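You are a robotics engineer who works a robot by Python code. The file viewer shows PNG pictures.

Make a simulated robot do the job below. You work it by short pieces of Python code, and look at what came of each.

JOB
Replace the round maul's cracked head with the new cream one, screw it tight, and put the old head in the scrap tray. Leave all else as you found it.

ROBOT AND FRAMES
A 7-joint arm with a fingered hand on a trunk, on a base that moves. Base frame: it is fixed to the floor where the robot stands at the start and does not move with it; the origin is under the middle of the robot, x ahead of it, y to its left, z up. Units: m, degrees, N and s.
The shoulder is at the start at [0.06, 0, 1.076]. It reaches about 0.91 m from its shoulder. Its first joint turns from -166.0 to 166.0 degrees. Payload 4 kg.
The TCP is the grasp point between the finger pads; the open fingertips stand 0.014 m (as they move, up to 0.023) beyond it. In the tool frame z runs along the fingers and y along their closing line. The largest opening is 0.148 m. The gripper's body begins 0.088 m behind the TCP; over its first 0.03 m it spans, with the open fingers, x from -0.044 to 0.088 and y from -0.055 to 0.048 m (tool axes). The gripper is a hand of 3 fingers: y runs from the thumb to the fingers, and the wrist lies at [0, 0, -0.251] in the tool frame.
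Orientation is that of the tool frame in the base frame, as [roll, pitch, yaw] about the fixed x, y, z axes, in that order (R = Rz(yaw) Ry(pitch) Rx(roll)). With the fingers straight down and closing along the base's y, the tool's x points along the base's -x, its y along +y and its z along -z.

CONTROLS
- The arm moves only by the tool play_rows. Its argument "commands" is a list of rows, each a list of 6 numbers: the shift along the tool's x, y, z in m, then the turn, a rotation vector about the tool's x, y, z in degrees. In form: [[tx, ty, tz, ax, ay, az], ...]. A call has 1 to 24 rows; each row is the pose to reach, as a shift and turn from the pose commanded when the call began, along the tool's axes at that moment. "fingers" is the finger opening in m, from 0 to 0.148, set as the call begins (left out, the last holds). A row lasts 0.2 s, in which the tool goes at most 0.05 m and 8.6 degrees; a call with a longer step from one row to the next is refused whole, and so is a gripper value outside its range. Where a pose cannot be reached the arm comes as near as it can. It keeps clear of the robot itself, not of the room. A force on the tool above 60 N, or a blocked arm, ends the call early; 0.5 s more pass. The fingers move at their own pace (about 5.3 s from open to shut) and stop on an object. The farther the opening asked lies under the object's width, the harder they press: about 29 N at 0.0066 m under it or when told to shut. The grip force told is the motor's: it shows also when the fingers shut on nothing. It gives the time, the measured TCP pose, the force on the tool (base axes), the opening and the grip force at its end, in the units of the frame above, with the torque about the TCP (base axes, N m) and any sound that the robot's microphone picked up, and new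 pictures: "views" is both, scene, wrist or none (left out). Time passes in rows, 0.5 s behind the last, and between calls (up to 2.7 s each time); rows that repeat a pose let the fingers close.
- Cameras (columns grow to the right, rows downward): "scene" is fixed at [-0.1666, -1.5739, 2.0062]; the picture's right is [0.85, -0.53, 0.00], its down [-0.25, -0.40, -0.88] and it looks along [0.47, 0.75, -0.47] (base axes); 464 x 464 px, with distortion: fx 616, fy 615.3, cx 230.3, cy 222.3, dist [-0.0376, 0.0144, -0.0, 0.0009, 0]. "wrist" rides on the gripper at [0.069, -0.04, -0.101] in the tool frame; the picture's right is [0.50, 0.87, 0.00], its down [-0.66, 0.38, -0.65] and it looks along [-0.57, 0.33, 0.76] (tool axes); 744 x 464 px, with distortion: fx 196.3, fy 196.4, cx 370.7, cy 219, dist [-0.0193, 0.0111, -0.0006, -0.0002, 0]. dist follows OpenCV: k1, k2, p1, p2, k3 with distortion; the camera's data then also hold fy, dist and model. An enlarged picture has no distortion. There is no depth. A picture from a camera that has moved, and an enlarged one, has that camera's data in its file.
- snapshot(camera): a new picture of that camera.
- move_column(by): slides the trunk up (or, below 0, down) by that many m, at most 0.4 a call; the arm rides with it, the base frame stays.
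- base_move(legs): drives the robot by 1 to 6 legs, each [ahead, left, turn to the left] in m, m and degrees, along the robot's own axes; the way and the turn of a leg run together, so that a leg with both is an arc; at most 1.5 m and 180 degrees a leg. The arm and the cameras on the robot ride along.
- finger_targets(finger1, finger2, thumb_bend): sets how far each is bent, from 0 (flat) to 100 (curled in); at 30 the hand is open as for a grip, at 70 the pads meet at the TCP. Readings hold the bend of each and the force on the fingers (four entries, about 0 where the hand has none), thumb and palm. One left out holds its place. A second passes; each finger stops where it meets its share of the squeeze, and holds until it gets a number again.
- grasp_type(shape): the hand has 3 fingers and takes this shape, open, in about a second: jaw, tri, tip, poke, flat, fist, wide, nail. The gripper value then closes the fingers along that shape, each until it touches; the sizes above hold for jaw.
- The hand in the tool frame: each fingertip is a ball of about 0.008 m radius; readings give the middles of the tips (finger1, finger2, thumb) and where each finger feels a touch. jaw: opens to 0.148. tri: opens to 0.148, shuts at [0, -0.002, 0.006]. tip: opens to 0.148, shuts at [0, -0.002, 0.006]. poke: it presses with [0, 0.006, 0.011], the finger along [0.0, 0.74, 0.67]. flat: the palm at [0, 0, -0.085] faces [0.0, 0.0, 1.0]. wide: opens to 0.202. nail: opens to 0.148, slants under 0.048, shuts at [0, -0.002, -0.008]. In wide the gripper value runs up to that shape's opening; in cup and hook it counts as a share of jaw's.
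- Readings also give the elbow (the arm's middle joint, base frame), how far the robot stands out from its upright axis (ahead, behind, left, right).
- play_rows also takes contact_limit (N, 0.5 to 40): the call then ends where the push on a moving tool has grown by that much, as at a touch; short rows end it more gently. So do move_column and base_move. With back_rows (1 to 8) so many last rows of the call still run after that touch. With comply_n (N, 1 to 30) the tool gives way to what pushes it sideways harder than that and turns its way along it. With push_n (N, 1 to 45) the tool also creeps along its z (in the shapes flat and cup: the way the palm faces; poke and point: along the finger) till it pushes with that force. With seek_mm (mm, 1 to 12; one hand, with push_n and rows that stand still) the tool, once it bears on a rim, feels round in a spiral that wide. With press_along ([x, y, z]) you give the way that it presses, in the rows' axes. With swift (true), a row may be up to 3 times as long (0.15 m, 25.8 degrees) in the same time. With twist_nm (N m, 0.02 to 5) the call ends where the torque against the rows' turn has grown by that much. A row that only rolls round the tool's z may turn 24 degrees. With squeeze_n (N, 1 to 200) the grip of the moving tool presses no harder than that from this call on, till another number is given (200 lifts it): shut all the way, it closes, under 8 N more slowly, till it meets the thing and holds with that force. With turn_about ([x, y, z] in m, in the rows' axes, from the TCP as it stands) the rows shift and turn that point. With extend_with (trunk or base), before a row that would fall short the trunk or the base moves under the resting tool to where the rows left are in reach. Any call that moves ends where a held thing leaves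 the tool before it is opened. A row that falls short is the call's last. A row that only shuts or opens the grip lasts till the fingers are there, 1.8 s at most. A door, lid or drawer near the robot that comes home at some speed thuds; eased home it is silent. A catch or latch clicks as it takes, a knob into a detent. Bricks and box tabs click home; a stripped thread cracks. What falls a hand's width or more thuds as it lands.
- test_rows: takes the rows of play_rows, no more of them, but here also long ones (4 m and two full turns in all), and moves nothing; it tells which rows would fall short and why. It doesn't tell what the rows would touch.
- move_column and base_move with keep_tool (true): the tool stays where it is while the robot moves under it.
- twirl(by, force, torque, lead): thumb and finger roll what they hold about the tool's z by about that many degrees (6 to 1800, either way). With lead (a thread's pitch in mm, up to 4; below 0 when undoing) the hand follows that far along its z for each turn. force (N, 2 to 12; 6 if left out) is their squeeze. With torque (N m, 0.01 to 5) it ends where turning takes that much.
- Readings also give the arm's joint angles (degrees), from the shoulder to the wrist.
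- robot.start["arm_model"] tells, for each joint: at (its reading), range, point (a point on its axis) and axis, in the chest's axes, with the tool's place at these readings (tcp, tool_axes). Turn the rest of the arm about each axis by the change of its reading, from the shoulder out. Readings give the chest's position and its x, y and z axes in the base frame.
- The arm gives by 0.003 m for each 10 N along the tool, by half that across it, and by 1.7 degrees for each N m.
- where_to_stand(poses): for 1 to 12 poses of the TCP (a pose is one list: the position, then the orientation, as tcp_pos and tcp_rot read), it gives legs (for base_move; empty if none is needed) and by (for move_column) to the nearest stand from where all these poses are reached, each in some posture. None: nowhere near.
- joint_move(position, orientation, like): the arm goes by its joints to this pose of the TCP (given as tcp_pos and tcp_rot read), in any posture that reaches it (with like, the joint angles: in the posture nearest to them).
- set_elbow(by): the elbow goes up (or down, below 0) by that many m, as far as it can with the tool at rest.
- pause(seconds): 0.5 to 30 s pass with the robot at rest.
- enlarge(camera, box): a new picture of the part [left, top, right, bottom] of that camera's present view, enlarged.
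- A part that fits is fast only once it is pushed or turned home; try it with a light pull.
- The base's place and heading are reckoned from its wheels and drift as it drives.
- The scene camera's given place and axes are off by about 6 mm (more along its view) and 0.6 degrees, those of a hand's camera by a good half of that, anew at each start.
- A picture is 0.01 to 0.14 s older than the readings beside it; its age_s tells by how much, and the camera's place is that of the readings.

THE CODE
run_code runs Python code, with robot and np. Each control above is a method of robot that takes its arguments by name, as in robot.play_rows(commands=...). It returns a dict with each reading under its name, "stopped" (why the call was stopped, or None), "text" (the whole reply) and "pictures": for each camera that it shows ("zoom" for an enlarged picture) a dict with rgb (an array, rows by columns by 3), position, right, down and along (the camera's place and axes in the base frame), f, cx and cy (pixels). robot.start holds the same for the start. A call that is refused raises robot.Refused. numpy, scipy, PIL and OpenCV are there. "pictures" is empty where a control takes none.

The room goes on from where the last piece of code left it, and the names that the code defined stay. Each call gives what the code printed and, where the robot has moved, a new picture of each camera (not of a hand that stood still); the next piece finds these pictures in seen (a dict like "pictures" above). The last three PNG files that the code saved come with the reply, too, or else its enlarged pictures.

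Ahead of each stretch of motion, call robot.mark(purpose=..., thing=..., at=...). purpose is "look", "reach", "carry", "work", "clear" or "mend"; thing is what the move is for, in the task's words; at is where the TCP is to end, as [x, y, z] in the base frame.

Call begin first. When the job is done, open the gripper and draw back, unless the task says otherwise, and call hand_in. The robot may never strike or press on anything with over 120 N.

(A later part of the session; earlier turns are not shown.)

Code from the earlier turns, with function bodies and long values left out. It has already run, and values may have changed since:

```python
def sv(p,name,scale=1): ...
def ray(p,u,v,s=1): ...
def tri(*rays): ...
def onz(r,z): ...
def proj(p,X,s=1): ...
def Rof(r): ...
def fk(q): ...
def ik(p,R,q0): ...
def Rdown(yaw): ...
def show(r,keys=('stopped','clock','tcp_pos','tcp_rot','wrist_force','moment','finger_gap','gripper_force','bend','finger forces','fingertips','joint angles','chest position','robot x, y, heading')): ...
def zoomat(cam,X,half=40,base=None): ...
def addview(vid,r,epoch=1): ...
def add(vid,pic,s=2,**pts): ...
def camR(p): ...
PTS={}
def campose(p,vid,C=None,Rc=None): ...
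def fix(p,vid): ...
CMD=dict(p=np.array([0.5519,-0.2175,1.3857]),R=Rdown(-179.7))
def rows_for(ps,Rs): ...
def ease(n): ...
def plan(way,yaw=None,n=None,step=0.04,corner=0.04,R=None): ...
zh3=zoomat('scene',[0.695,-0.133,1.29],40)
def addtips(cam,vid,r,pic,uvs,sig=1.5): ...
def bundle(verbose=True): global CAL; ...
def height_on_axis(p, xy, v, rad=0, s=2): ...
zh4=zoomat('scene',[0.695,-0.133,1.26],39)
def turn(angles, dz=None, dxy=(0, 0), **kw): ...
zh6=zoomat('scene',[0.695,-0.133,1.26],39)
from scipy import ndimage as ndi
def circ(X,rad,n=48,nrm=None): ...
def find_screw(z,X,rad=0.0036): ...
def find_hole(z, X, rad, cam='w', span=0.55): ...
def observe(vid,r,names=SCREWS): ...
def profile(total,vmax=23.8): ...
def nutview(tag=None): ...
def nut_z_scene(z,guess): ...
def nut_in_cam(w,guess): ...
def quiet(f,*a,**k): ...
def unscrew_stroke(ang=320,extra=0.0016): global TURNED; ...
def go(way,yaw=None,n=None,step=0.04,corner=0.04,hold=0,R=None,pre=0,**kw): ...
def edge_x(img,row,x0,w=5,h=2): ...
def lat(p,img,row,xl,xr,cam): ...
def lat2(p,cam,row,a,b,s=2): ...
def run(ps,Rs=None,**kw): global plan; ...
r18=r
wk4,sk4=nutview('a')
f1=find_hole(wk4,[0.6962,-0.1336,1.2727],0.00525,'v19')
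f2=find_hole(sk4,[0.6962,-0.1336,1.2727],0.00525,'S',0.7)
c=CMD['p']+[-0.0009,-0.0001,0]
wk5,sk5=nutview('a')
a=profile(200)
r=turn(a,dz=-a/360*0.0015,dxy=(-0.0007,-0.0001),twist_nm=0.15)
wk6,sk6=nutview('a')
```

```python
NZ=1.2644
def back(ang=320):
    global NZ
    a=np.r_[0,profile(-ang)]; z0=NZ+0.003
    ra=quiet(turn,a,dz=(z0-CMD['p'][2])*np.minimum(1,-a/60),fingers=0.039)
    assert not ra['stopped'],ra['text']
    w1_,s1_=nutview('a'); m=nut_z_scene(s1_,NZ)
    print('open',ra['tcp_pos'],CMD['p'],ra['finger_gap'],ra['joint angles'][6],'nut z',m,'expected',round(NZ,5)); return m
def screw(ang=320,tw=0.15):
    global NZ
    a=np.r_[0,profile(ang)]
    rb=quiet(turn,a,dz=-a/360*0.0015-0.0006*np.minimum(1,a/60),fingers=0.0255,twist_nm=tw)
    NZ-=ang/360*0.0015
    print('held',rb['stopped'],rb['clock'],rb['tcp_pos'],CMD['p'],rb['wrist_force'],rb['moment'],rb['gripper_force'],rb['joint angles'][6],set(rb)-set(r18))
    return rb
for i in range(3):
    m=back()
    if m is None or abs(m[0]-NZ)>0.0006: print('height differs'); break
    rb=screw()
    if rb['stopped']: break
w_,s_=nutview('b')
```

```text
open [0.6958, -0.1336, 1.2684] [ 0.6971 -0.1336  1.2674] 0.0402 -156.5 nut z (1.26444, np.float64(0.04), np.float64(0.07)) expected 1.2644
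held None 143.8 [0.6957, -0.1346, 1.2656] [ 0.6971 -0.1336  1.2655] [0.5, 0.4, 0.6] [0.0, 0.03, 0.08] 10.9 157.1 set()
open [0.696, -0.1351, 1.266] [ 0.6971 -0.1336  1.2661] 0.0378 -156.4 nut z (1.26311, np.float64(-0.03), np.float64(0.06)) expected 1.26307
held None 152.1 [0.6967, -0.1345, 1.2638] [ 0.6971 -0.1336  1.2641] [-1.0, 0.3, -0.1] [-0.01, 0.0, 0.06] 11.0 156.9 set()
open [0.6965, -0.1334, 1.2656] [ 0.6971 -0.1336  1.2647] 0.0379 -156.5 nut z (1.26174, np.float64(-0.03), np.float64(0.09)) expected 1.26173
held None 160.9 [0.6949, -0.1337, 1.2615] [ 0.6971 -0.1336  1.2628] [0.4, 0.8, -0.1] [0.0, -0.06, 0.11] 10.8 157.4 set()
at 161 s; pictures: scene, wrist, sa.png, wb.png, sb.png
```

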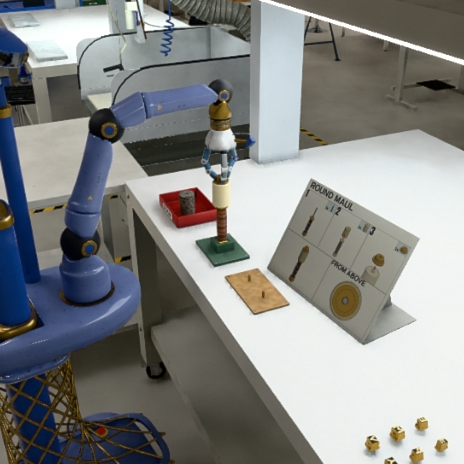

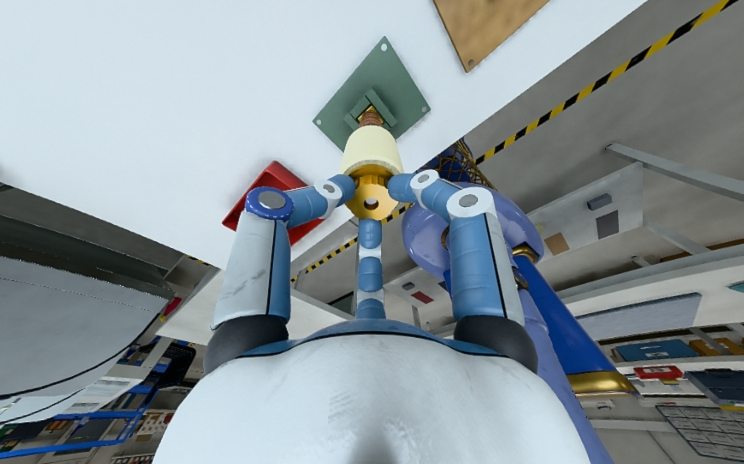

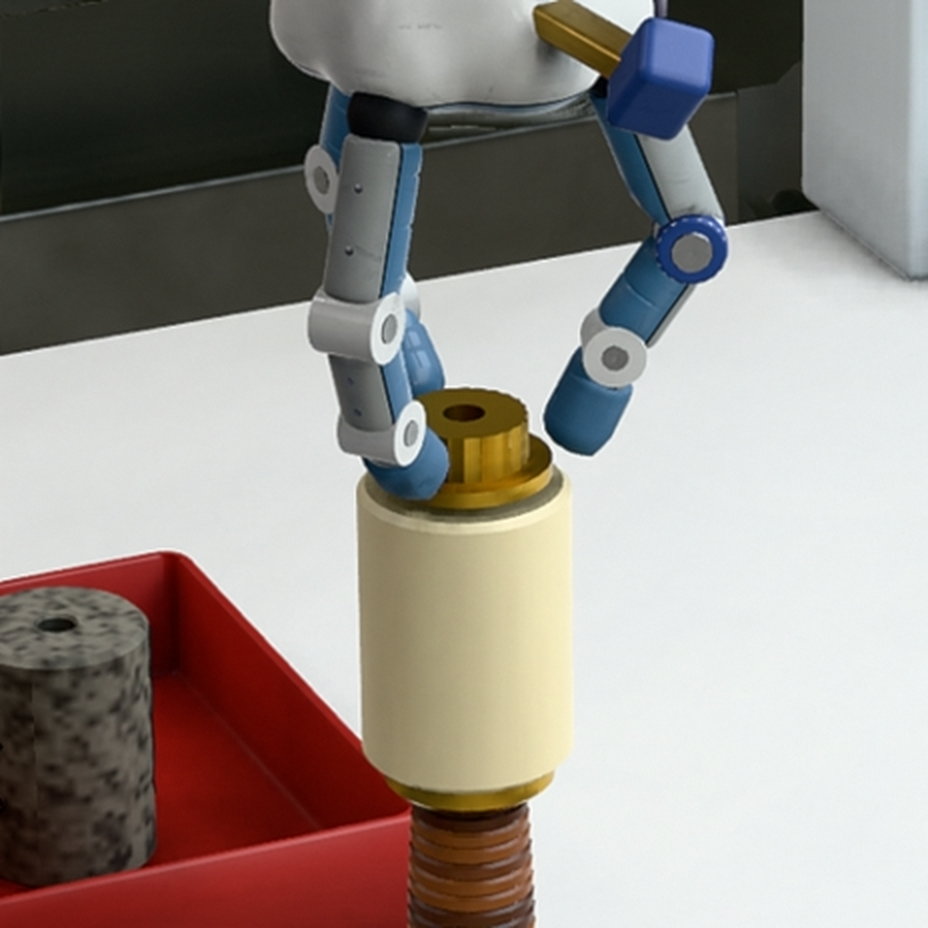

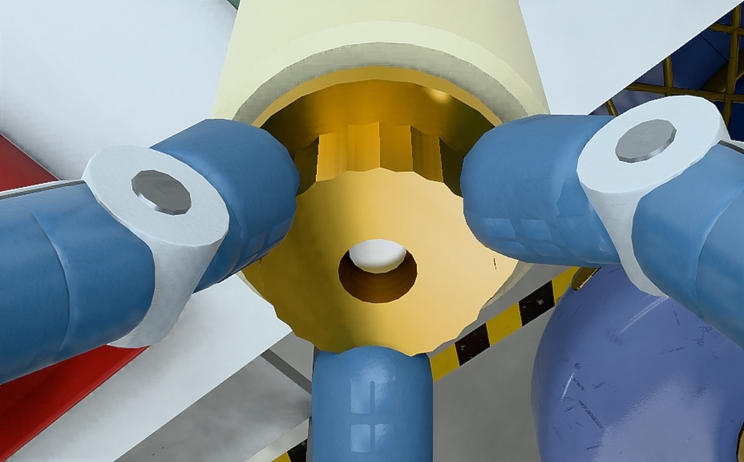

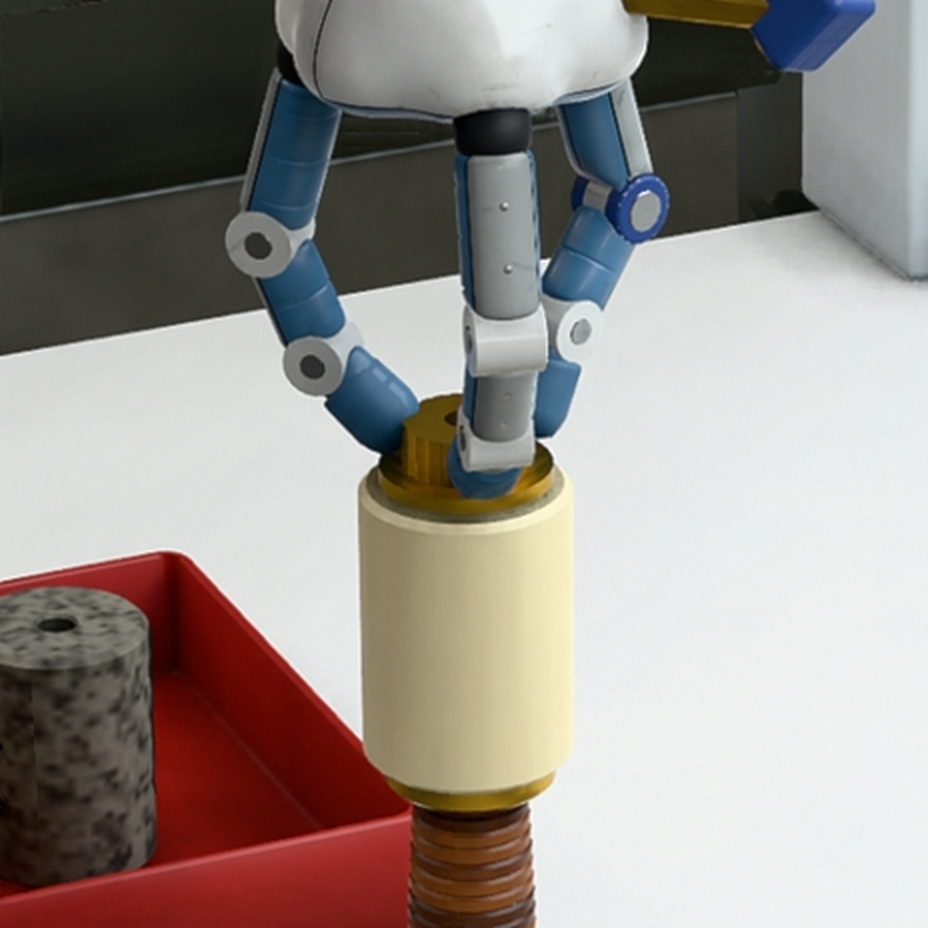

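```python
m=back(325)
a=np.cumsum([0,10,20]+[23.8]*8+[18,13,10]+[7]*9)
print(len(a),a[-1])
rb=turn(a,dz=-a/360*0.0015-0.0004*np.minimum(1,a/60),fingers=0.024,squeeze_n=18,twist_nm=0.25)
w_,s_=nutview('b')
```

```text
open [0.6953, -0.1337, 1.2645] [ 0.6971 -0.1336  1.2634] 0.0398 -161.1 nut z (1.26041, np.float64(-0.02), np.float64(0.11)) expected 1.2604
23 324.40000000000003
clock: 171.4
tcp_pos: [0.6964, -0.133, 1.2615]
tcp_rot: [-179.9, 0.4, -79.0]
wrist_force: [0.6, -0.2, -0.5]
moment: [-0.03, -0.03, 0.16]
finger_gap: 0.0285
gripper_force: 17.7
shape: tip
bend: [63.0, 64.0, 63.0]
finger forces: [17.3, 13.0, 0.1, 0.0, 18.0, 0.1]
fingertips: [[0.0185, 0.0102, 0.0048], [-0.0169, 0.0116, 0.0042], [-0.0001, -0.0196, 0.0054]]
touch: [[0.015, 0.0066, 0.0051], [-0.012, 0.0086, 0.0043], [0.0011, -0.0151, 0.0053]]
joint angles: [-7.7, 13.9, -21.9, 73.3, 5.6, 93.8, 156.1]
elbow: [0.3836, -0.0673, 1.4556]
joints allow a turn about the tool's z of: [20.0, -340.0]
trunk travel left (down, up): [-0.571, 0.019]
robot x, y, heading: [0.2087, -0.0675, 0.3]
stands out: [0.561, 0.352, 0.314, 0.314]
chest position: [0.2081, -0.069, 1.1341]
chest axes: [[1.0, 0.0055, 0.0], [-0.0055, 1.0, -0.0001], [0.0, 0.0001, 1.0]]
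cmd [ 0.6971 -0.1336  1.2616]
at 171 s; pictures: scene, wrist, sa.png, wb.png, sb.png
```

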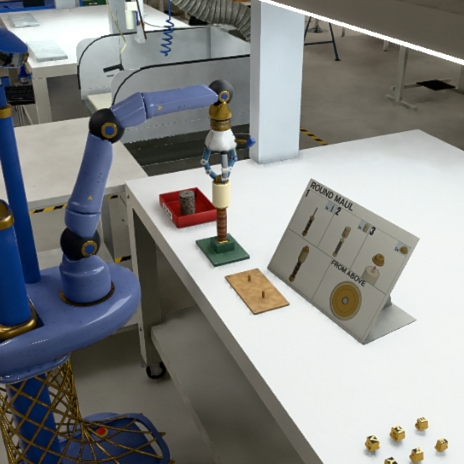

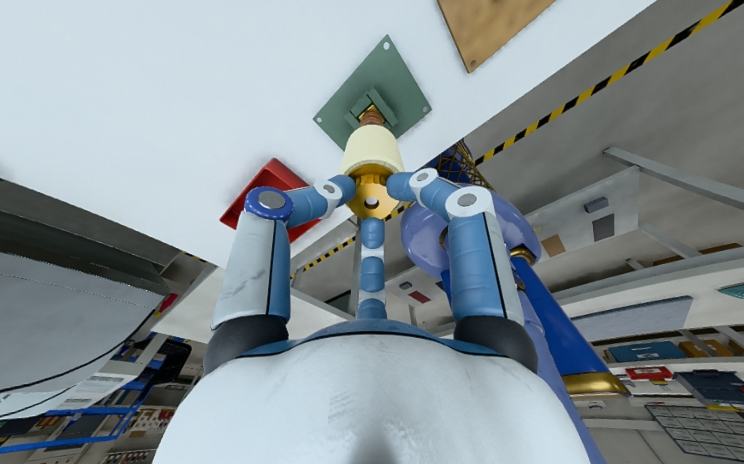

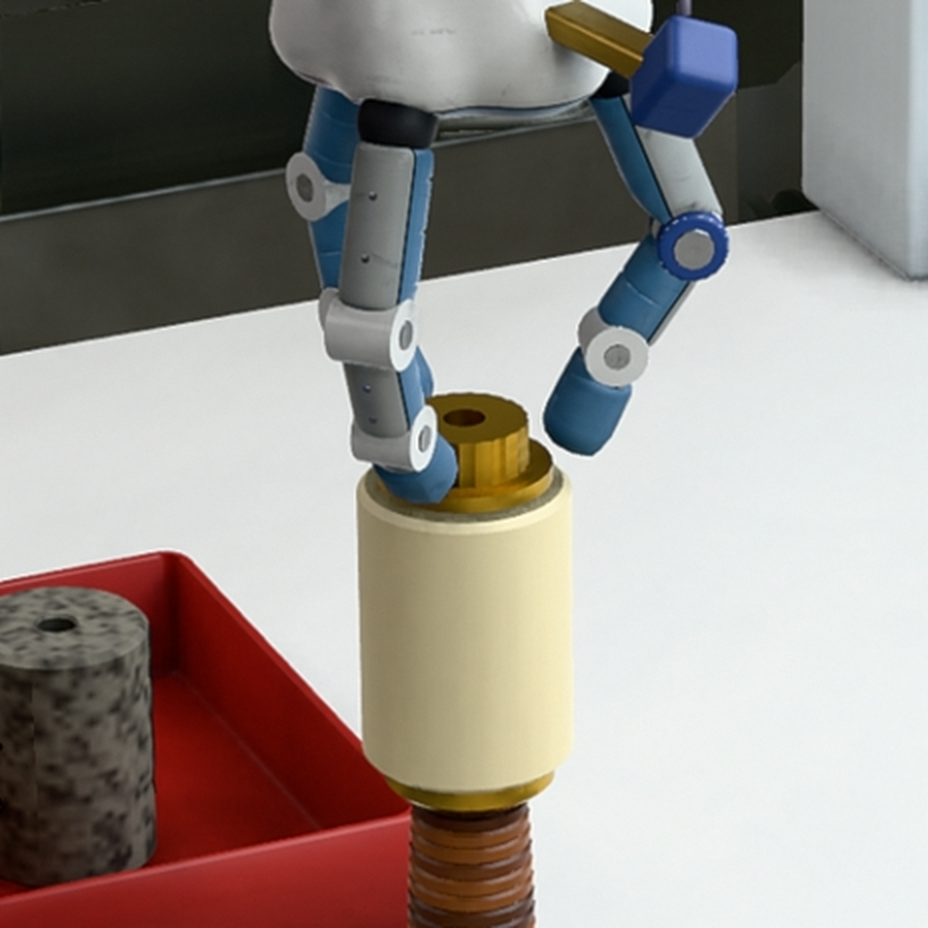

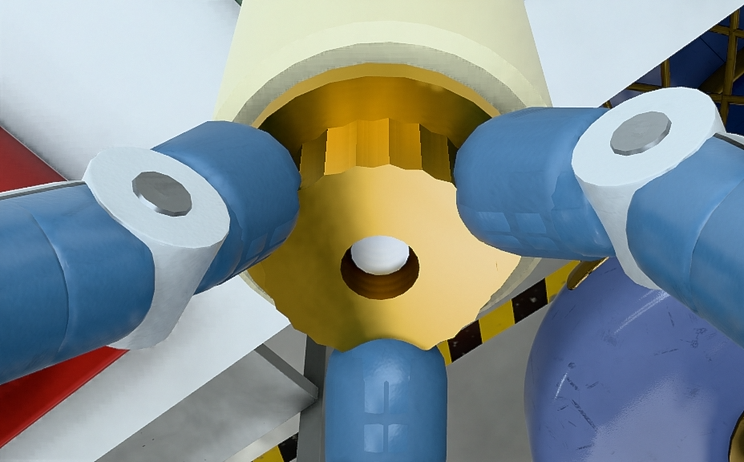

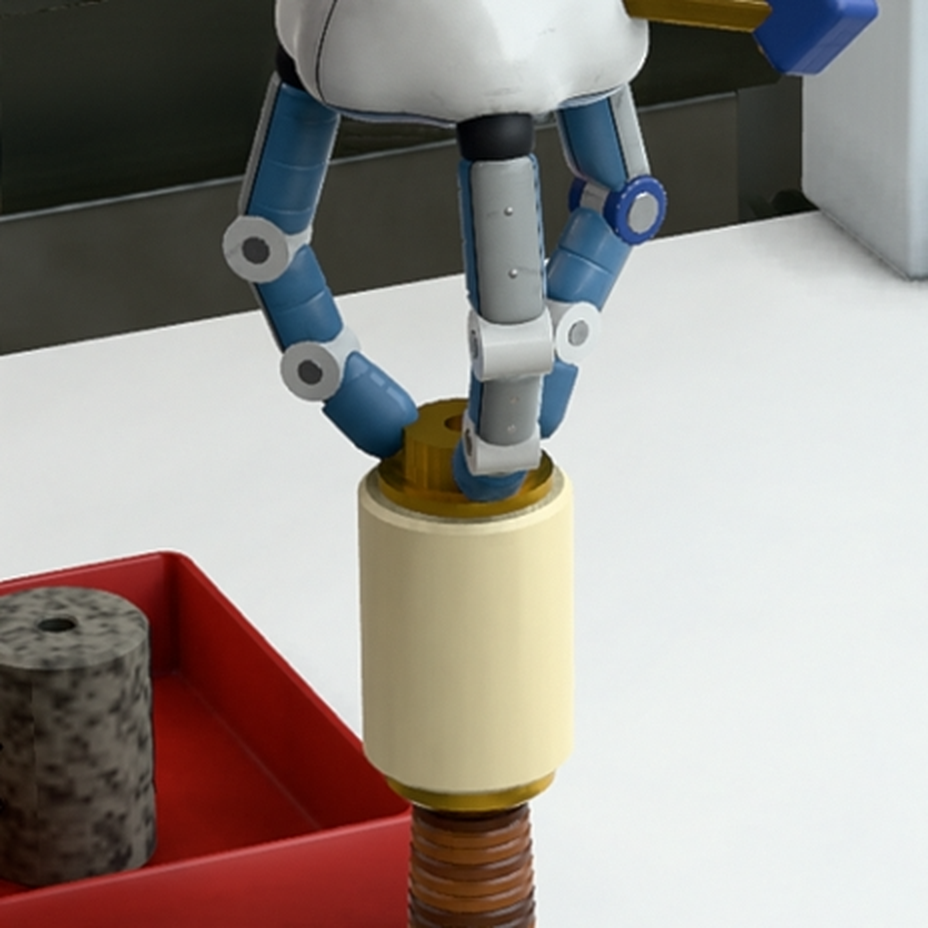

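```python
NZ-=324/360*0.0015
m=back(170); wt0,st0=nutview('a')
a=np.cumsum([0,0]+[5]*22)
rb=turn(a,dz=-a/360*0.0015-0.0006*np.minimum(1,a/20),fingers=0.022,squeeze_n=200,twist_nm=0.45)
wt1,st1=nutview('b'); sv(wt0,'wa.png',2); sv(wt1,'wb.png',2)
```

```text
open [0.6976, -0.1344, 1.2623] [ 0.6971 -0.1336  1.262 ] 0.0395 -10.2 nut z (1.25918, np.float64(-0.0), np.float64(0.08)) expected 1.25905
clock: 178.5
tcp_pos: [0.6961, -0.1333, 1.2598]
tcp_rot: [-179.9, 0.1, 56.0]
wrist_force: [0.8, 1.3, -0.6]
moment: [-0.02, 0.01, 0.46]
finger_gap: 0.0292
gripper_force: 29.3
shape: tip
bend: [65.0, 64.0, 62.0]
finger forces: [25.4, 31.9, 0.0, 0.0, 27.4, 0.1]
fingertips: [[0.0184, 0.0064, 0.004], [-0.0151, 0.0137, 0.0045], [-0.0003, -0.0201, 0.0044]]
touch: [[0.0119, 0.0058, 0.0037], [-0.0131, 0.0104, 0.0053], [0.0002, -0.0167, 0.0054]]
joint angles: [3.8, 13.3, -6.6, 73.4, 1.5, 93.5, 24.2]
elbow: [0.3811, -0.0795, 1.4541]
joints allow a turn about the tool's z of: [150.0, -200.0]
trunk travel left (down, up): [-0.571, 0.019]
robot x, y, heading: [0.2087, -0.0675, 0.3]
stands out: [0.547, 0.352, 0.314, 0.314]
chest position: [0.2083, -0.069, 1.1342]
chest axes: [[1.0, 0.0055, -0.0001], [-0.0055, 1.0, -0.0001], [0.0001, 0.0001, 1.0]]
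stopped in row 10: the torque grew by the amount asked; the commanded pose is now the measured one
cmd [ 0.6961 -0.1333  1.2598]
at 178 s; pictures: scene, wrist, sb.png, wa.png, wb.png
```

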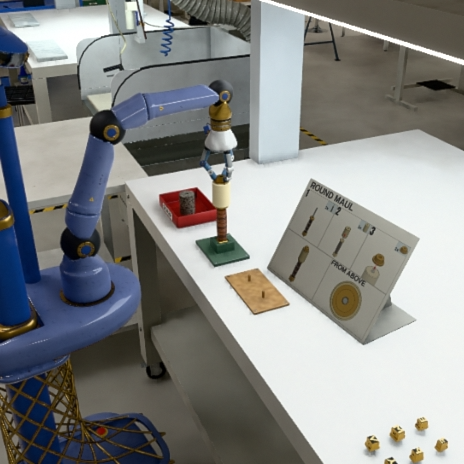

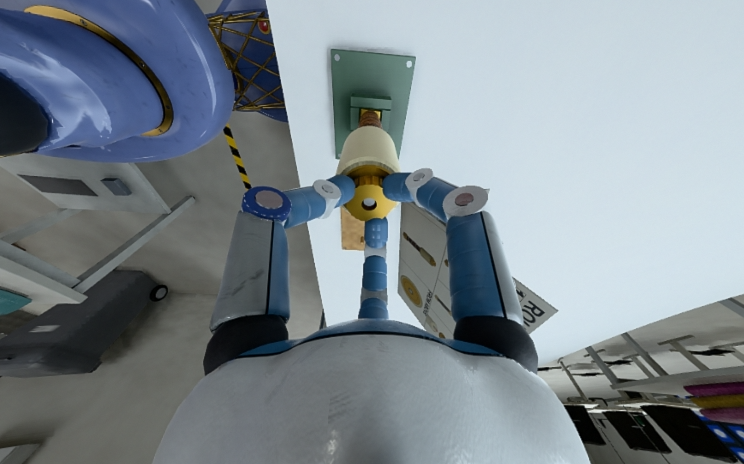

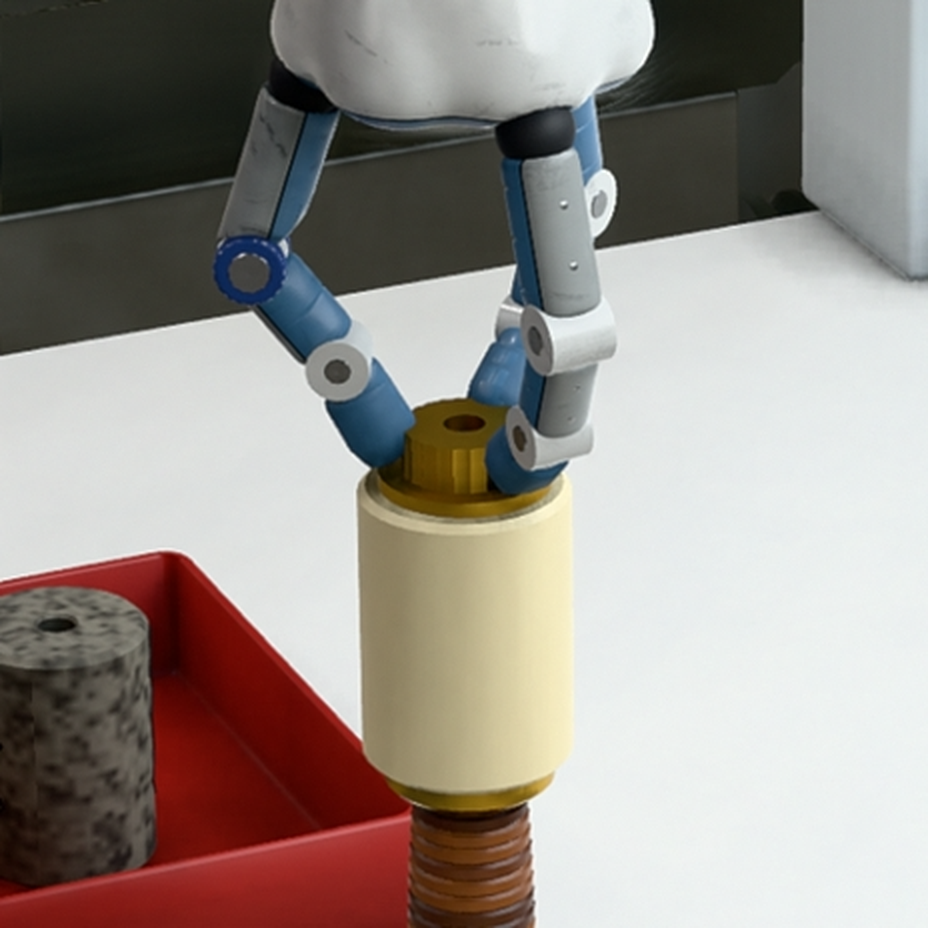

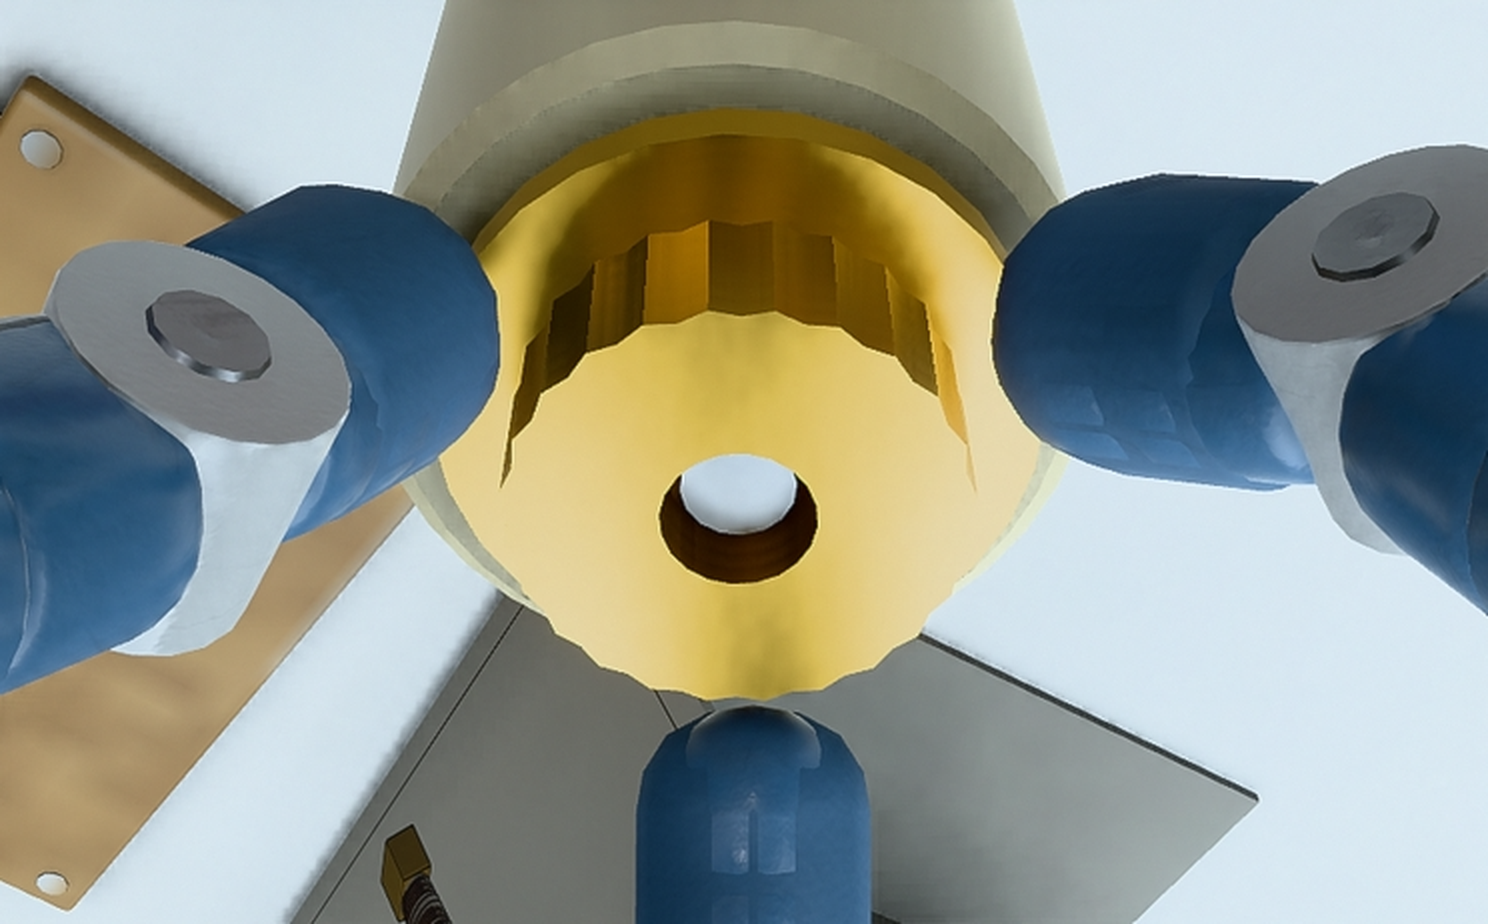

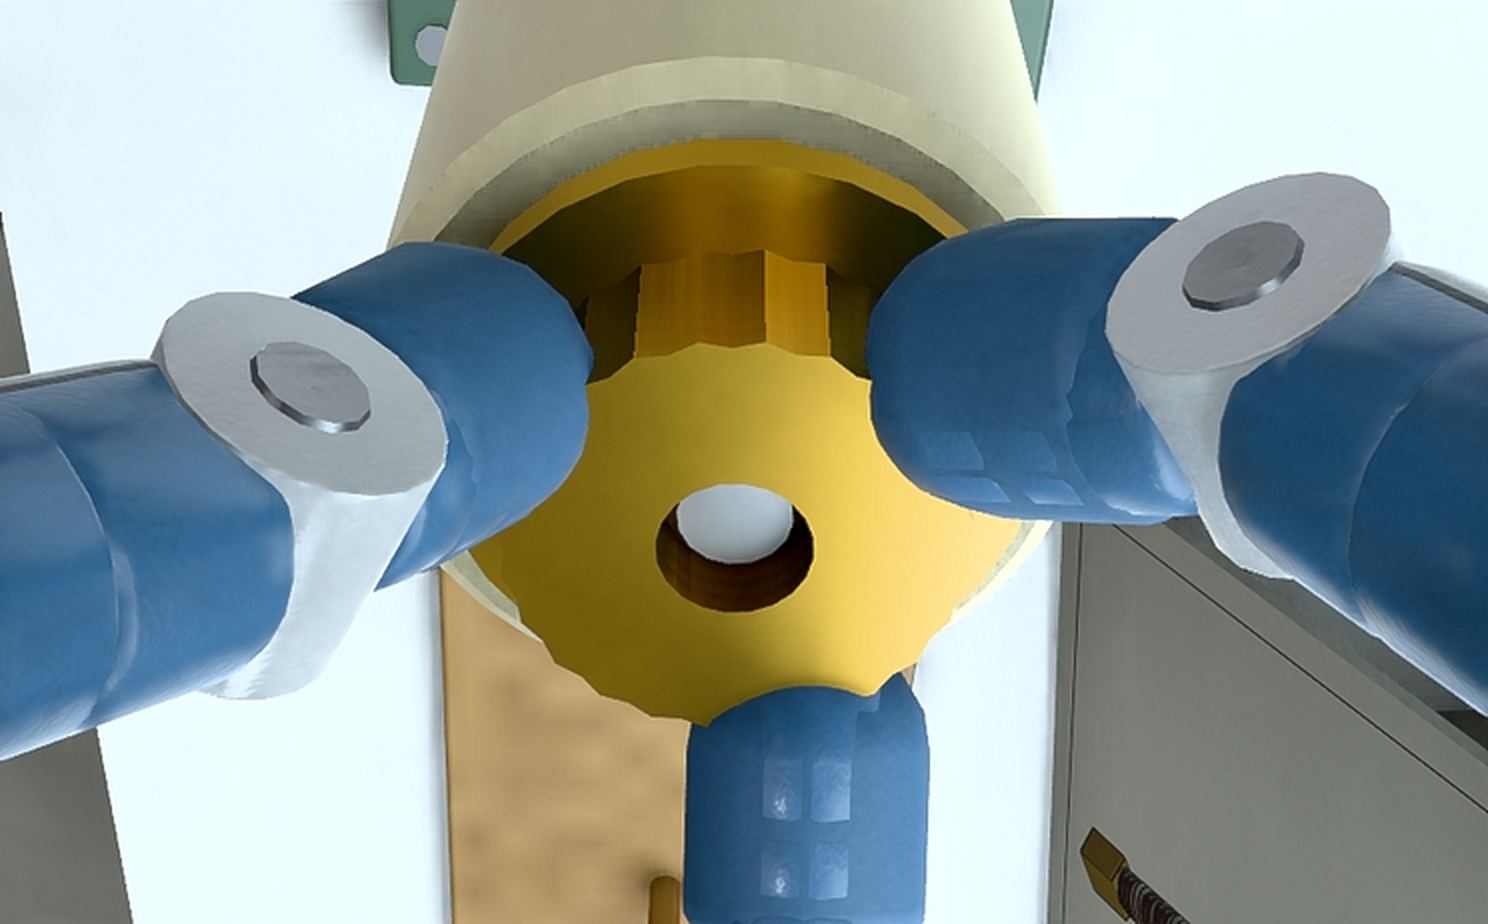

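```python
print('orig',nut_z_scene(zh4,1.2591),nut_z_scene(zh3,1.2591),'+370',nut_z_scene(zh6,1.2606),'before',nut_z_scene(st0,1.2591),'now',nut_z_scene(st1,1.2591))
def knurl_phase(w):
    f=find_hole(w,np.r_[PTS['nut_top'][:2],1.2591],0.00525); p=fix(w,'w'); C=f[3]
    a0=np.degrees(np.arctan2(*(p['position'][:2]-C[:2])[::-1])); ang=a0+np.arange(-22.5,22.5,0.1)
    P=np.array([proj(p,C+[0.0158*np.cos(t),0.0158*np.sin(t),-0.005]) for t in np.radians(ang)])
    col=np.stack([ndi.map_coordinates(w['rgb'][...,k].astype(float),[P[:,1],P[:,0]],order=1) for k in range(3)],1)
    g=np.linalg.norm(np.gradient(col,axis=0),axis=1)**2
    return round((np.angle((g*np.exp(2j*np.pi*ang/15)).sum())/2/np.pi*15)%15,2)
print(knurl_phase(wt0),knurl_phase(wt1))
rb=turn([2,4,6,8,10],twist_nm=0.2)
wt2,st2=nutview('b'); sv(wt2,'wb.png',2); print(knurl_phase(wt2),nut_z_scene(st2,1.2591))
```

```text
orig (1.25922, np.float64(0.02), np.float64(0.08)) (1.2592, np.float64(0.0), np.float64(0.05)) +370 (1.26072, np.float64(-0.06), np.float64(0.11)) before (1.25918, np.float64(-0.0), np.float64(0.08)) now (1.25888, np.float64(0.01), np.float64(0.07))
7.7 3.65
clock: 180.0
tcp_pos: [0.6984, -0.1264, 1.2622]
tcp_rot: [-179.8, -0.3, 45.3]
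wrist_force: [7.2, 15.0, 7.4]
moment: [0.02, -0.01, -0.04]
finger_gap: 0.0097
gripper_force: 2.8
shape: tip
bend: [70.0, 73.0, 81.0]
finger forces: [0.0, 0.1, 0.0, 0.1, 23.5, 0.0]
fingertips: [[0.0059, 0.0091, 0.0035], [-0.0099, -0.0115, 0.0005], [0.0003, -0.001, -0.0023]]
touch: [-, -, [-0.0044, -0.0033, 0.0012]]
joint angles: [2.6, 13.5, -7.6, 72.7, 2.2, 93.8, 35.1]
elbow: [0.3832, -0.0779, 1.4555]
joints allow a turn about the tool's z of: [140.0, -210.0]
trunk travel left (down, up): [-0.571, 0.019]
robot x, y, heading: [0.2087, -0.0676, 0.3]
stands out: [0.548, 0.352, 0.316, 0.314]
chest position: [0.2083, -0.0676, 1.1359]
chest axes: [[1.0, 0.0054, -0.0007], [-0.0054, 1.0, -0.002], [0.0007, 0.002, 1.0]]
cmd [ 0.6961 -0.1333  1.2598]
7.25 None
at 180 s; pictures: scene, wrist, sb.png, wb.png
```

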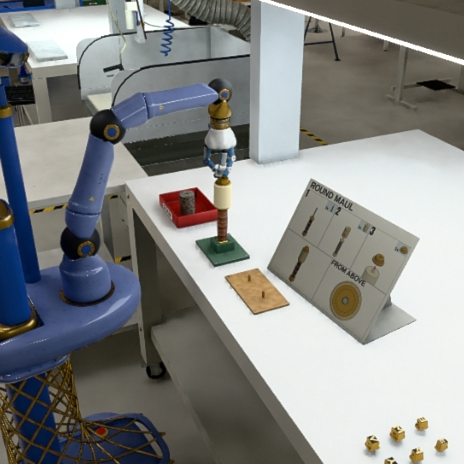

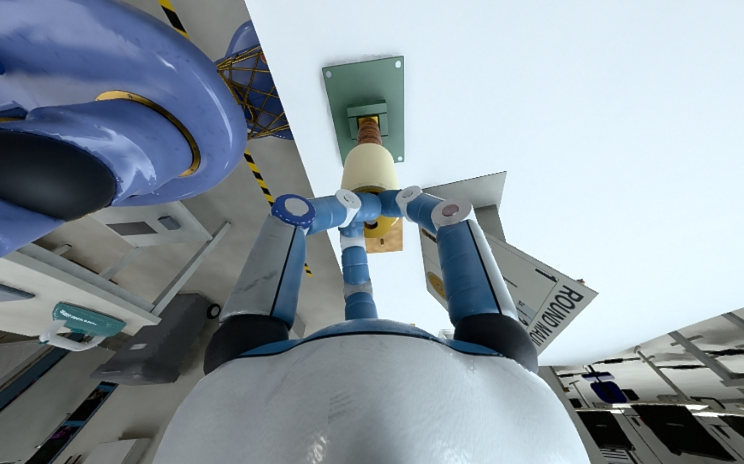

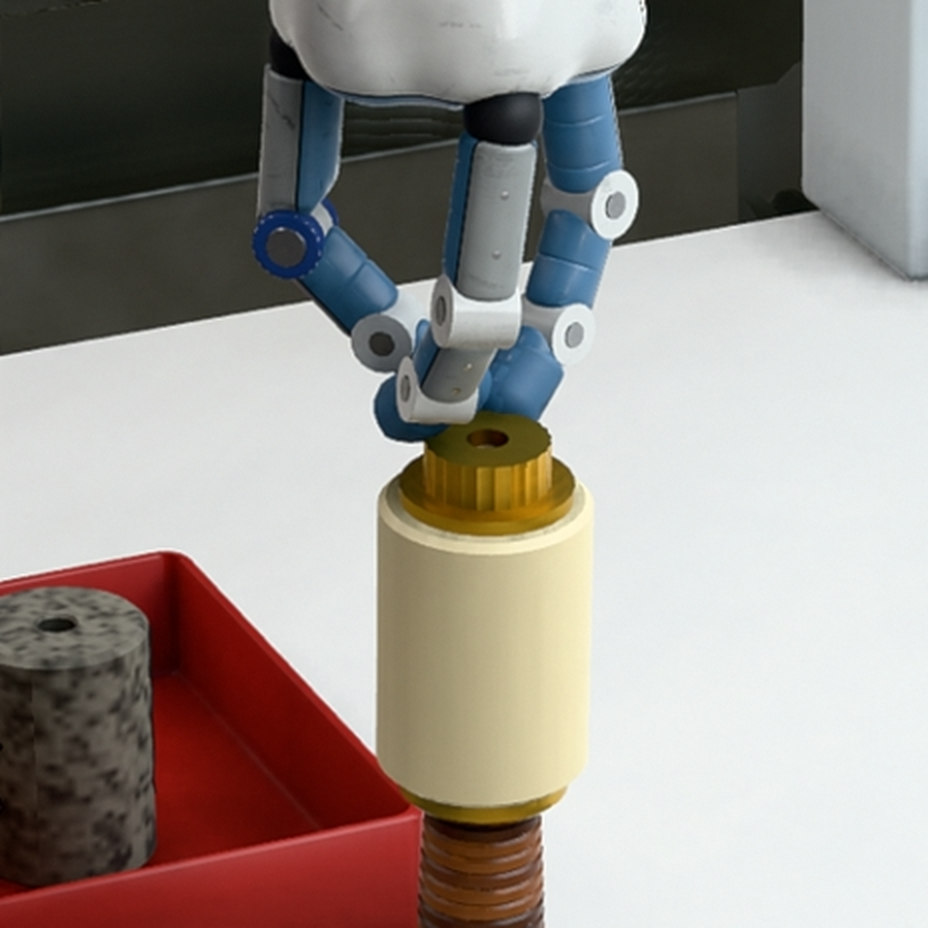

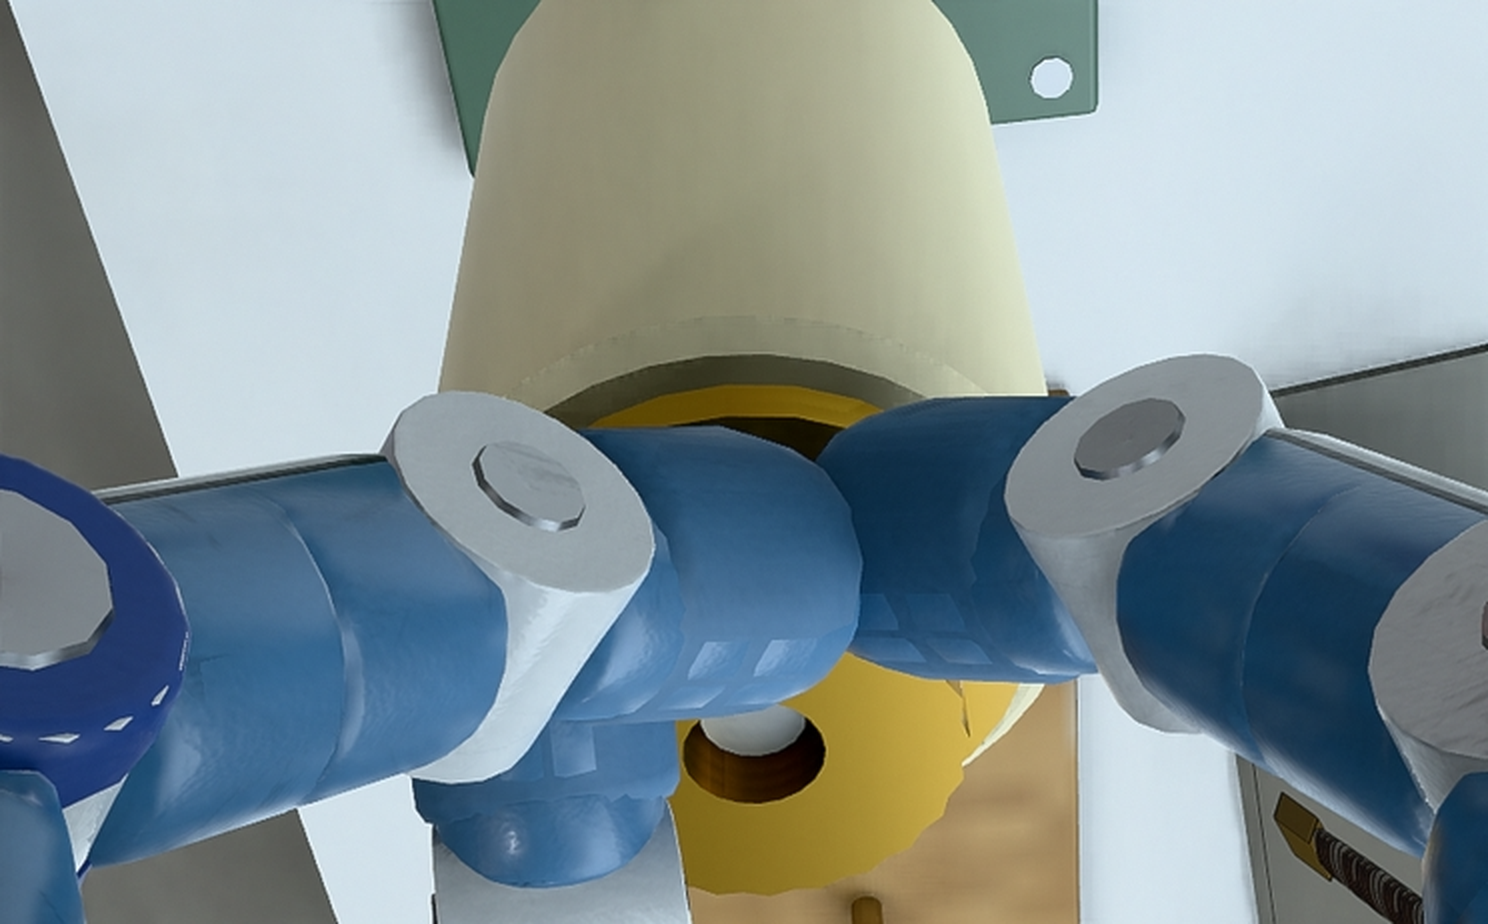

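```python
c=CMD['p'].copy()
robot.mark(purpose='mend',thing="the maul's nut (fingers slipped off)",at=list(map(float,c+[0.005,0.015,0.026])))
r=go([c+[0.005,0.015,0.006],c+[0.005,0.015,0.026]],n=9,corner=0.005)
wt3,st3=nutview('b'); z=zoomat('scene',[0.695,-0.133,1.15],55); sv(z,'sa.png',2); print(nut_z_scene(st3,1.2591))
```

```text
clock: 181.8
tcp_pos: [0.6986, -0.1138, 1.2682]
tcp_rot: [-179.4, -0.1, 44.7]
wrist_force: [-3.6, 7.8, 0.3]
moment: [0.04, 0.05, -0.15]
finger_gap: 0.0221
gripper_force: 0.0
shape: tip
bend: [64.0, 66.0, 64.0]
finger forces: [0.1, 9.2, 0.1, 0.0, 0.0, 0.0]
fingertips: [[0.0165, 0.0089, 0.0061], [-0.0143, 0.0057, 0.0038], [-0.0003, -0.02, 0.0054]]
touch: [-, [-0.0179, 0.0126, 0.0104], -]
joint angles: [1.4, 14.0, -7.1, 71.0, 2.3, 95.5, 37.4]
elbow: [0.3838, -0.0748, 1.4539]
joints allow a turn about the tool's z of: [140.0, -210.0]
trunk travel left (down, up): [-0.571, 0.019]
robot x, y, heading: [0.2087, -0.0675, 0.3]
stands out: [0.551, 0.352, 0.315, 0.314]
chest position: [0.2081, -0.0677, 1.1358]
chest axes: [[1.0, 0.0056, 0.0005], [-0.0056, 1.0, -0.0012], [-0.0005, 0.0012, 1.0]]
stopped in row 5: the held thing left the tool; the commanded pose is now the measured one
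cmd [ 0.701  -0.1187  1.2697]
(1.2595, np.float64(-5.5), np.float64(0.21))
at 182 s; pictures: scene, wrist, wb.png, sb.png, sa.png
```

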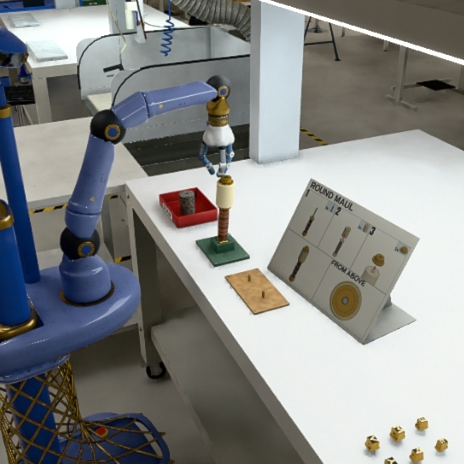

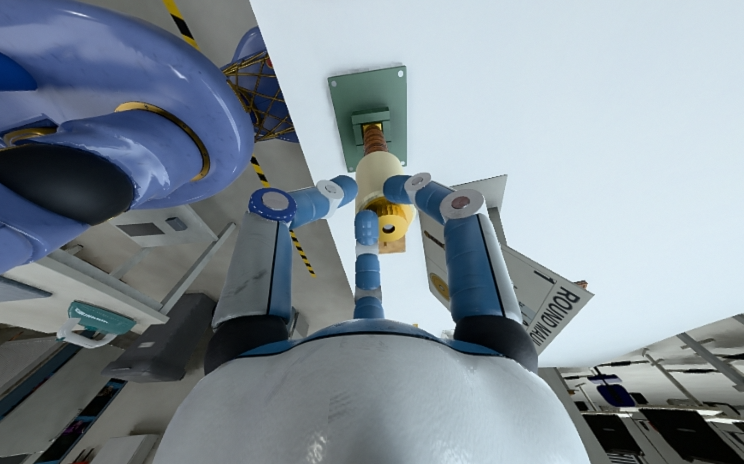

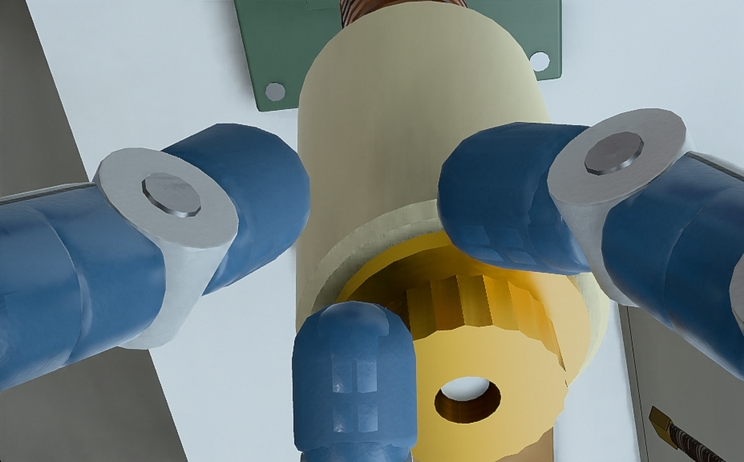

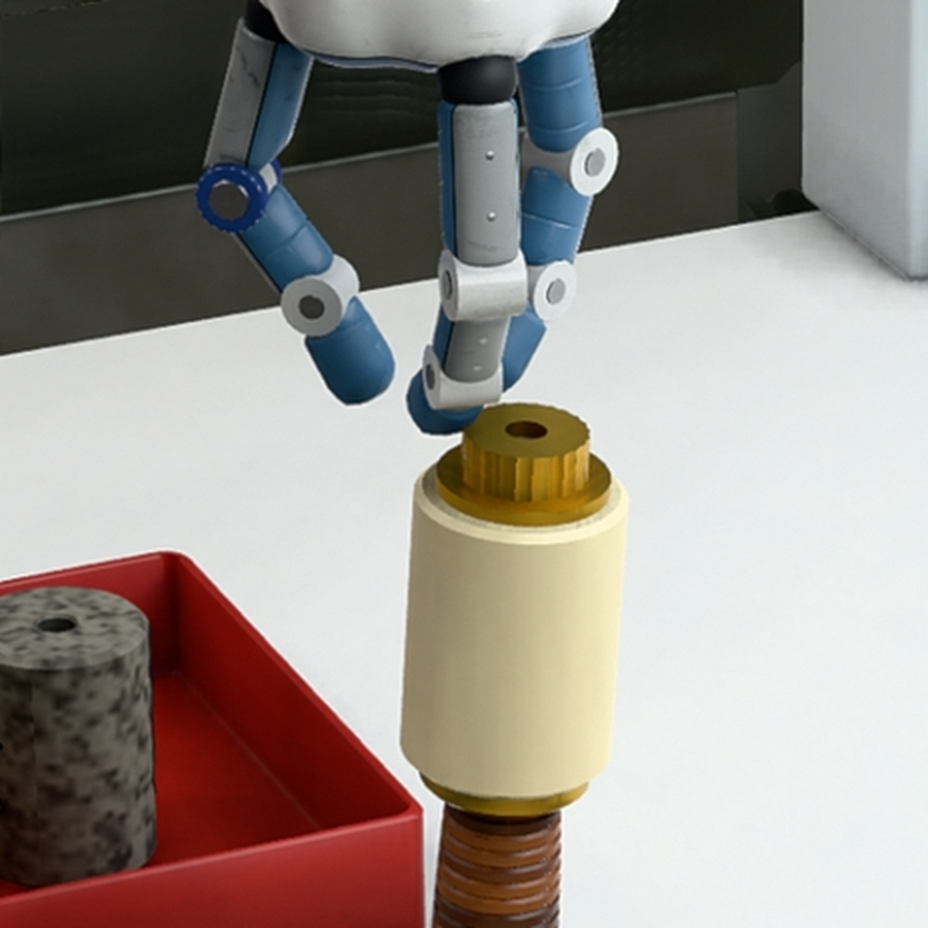

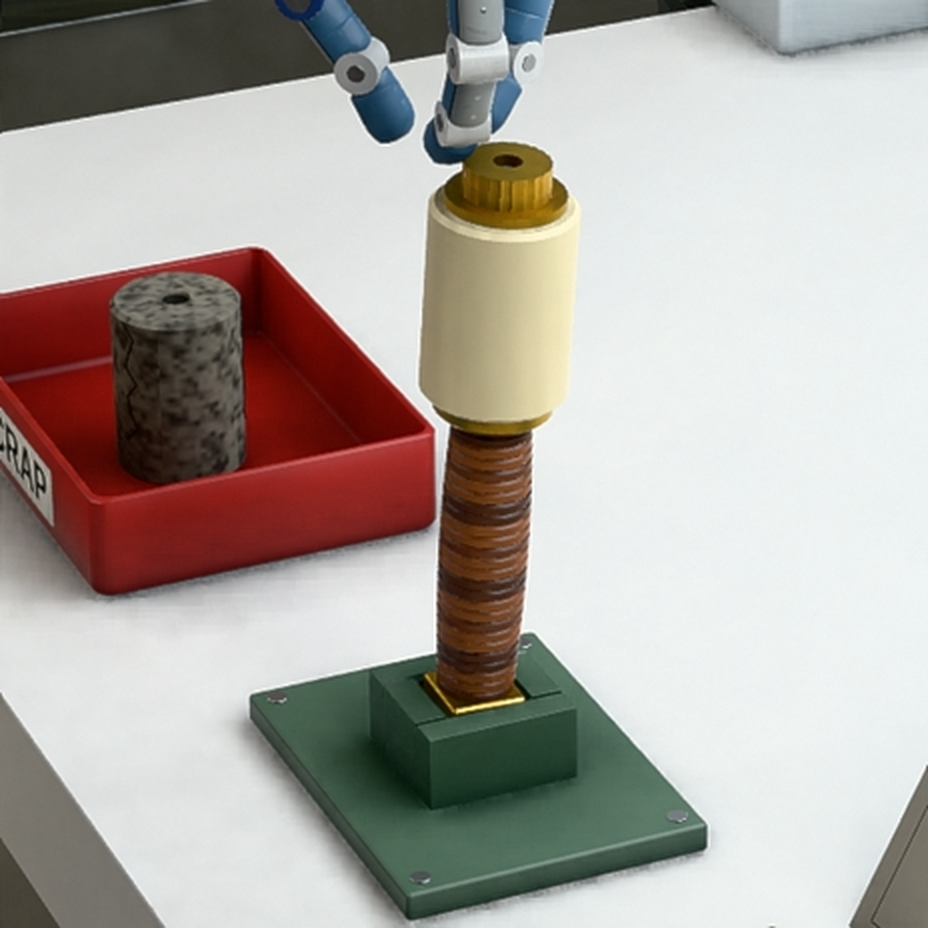

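```python
CMD['p']=np.array(r['tcp_pos'])+[0.001,-0.002,0]; CMD['R']=Rof(r); c=CMD['p'].copy()
robot.mark(purpose='mend',thing="the maul's nut (fingers slipped off)",at=list(map(float,c+[-0.012,0.018,0.025])))
r=go([c+[-0.012,0.018,0.002],c+[-0.012,0.018,0.025]],n=9,corner=0.004)
wt3,st3=nutview('b'); z=zoomat('scene',[0.695,-0.133,1.15],55); sv(z,'sa.png',2); print(nut_z_scene(st3,1.2591))
```

```text
clock: 184.1
tcp_pos: [0.6877, -0.0997, 1.2938]
tcp_rot: [-179.5, -0.1, 45.1]
wrist_force: [0.1, -0.9, 0.8]
moment: [-0.02, -0.01, 0.01]
finger_gap: 0.0224
gripper_force: 0.1
shape: tip
bend: [64.0, 64.0, 64.0]
finger forces: [0.0, 0.0, 0.1, 0.0, 0.0, 0.0]
fingertips: [[0.0165, 0.0089, 0.0061], [-0.0171, 0.0099, 0.0064], [-0.0003, -0.02, 0.0054]]
joint angles: [-0.2, 12.5, -6.4, 68.5, 1.7, 99.3, 39.6]
elbow: [0.3767, -0.0725, 1.4596]
joints allow a turn about the tool's z of: [140.0, -220.0]
trunk travel left (down, up): [-0.571, 0.019]
robot x, y, heading: [0.2087, -0.0675, 0.3]
stands out: [0.541, 0.352, 0.314, 0.314]
chest position: [0.2092, -0.07, 1.1365]
chest axes: [[1.0, 0.0055, -0.0001], [-0.0055, 1.0, -0.0001], [0.0001, 0.0001, 1.0]]
cmd [ 0.6876 -0.0978  1.2932]
(1.25905, np.float64(0.2), np.float64(0.09))
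at 185 s; pictures: scene, wrist, wb.png, sb.png, sa.png
```

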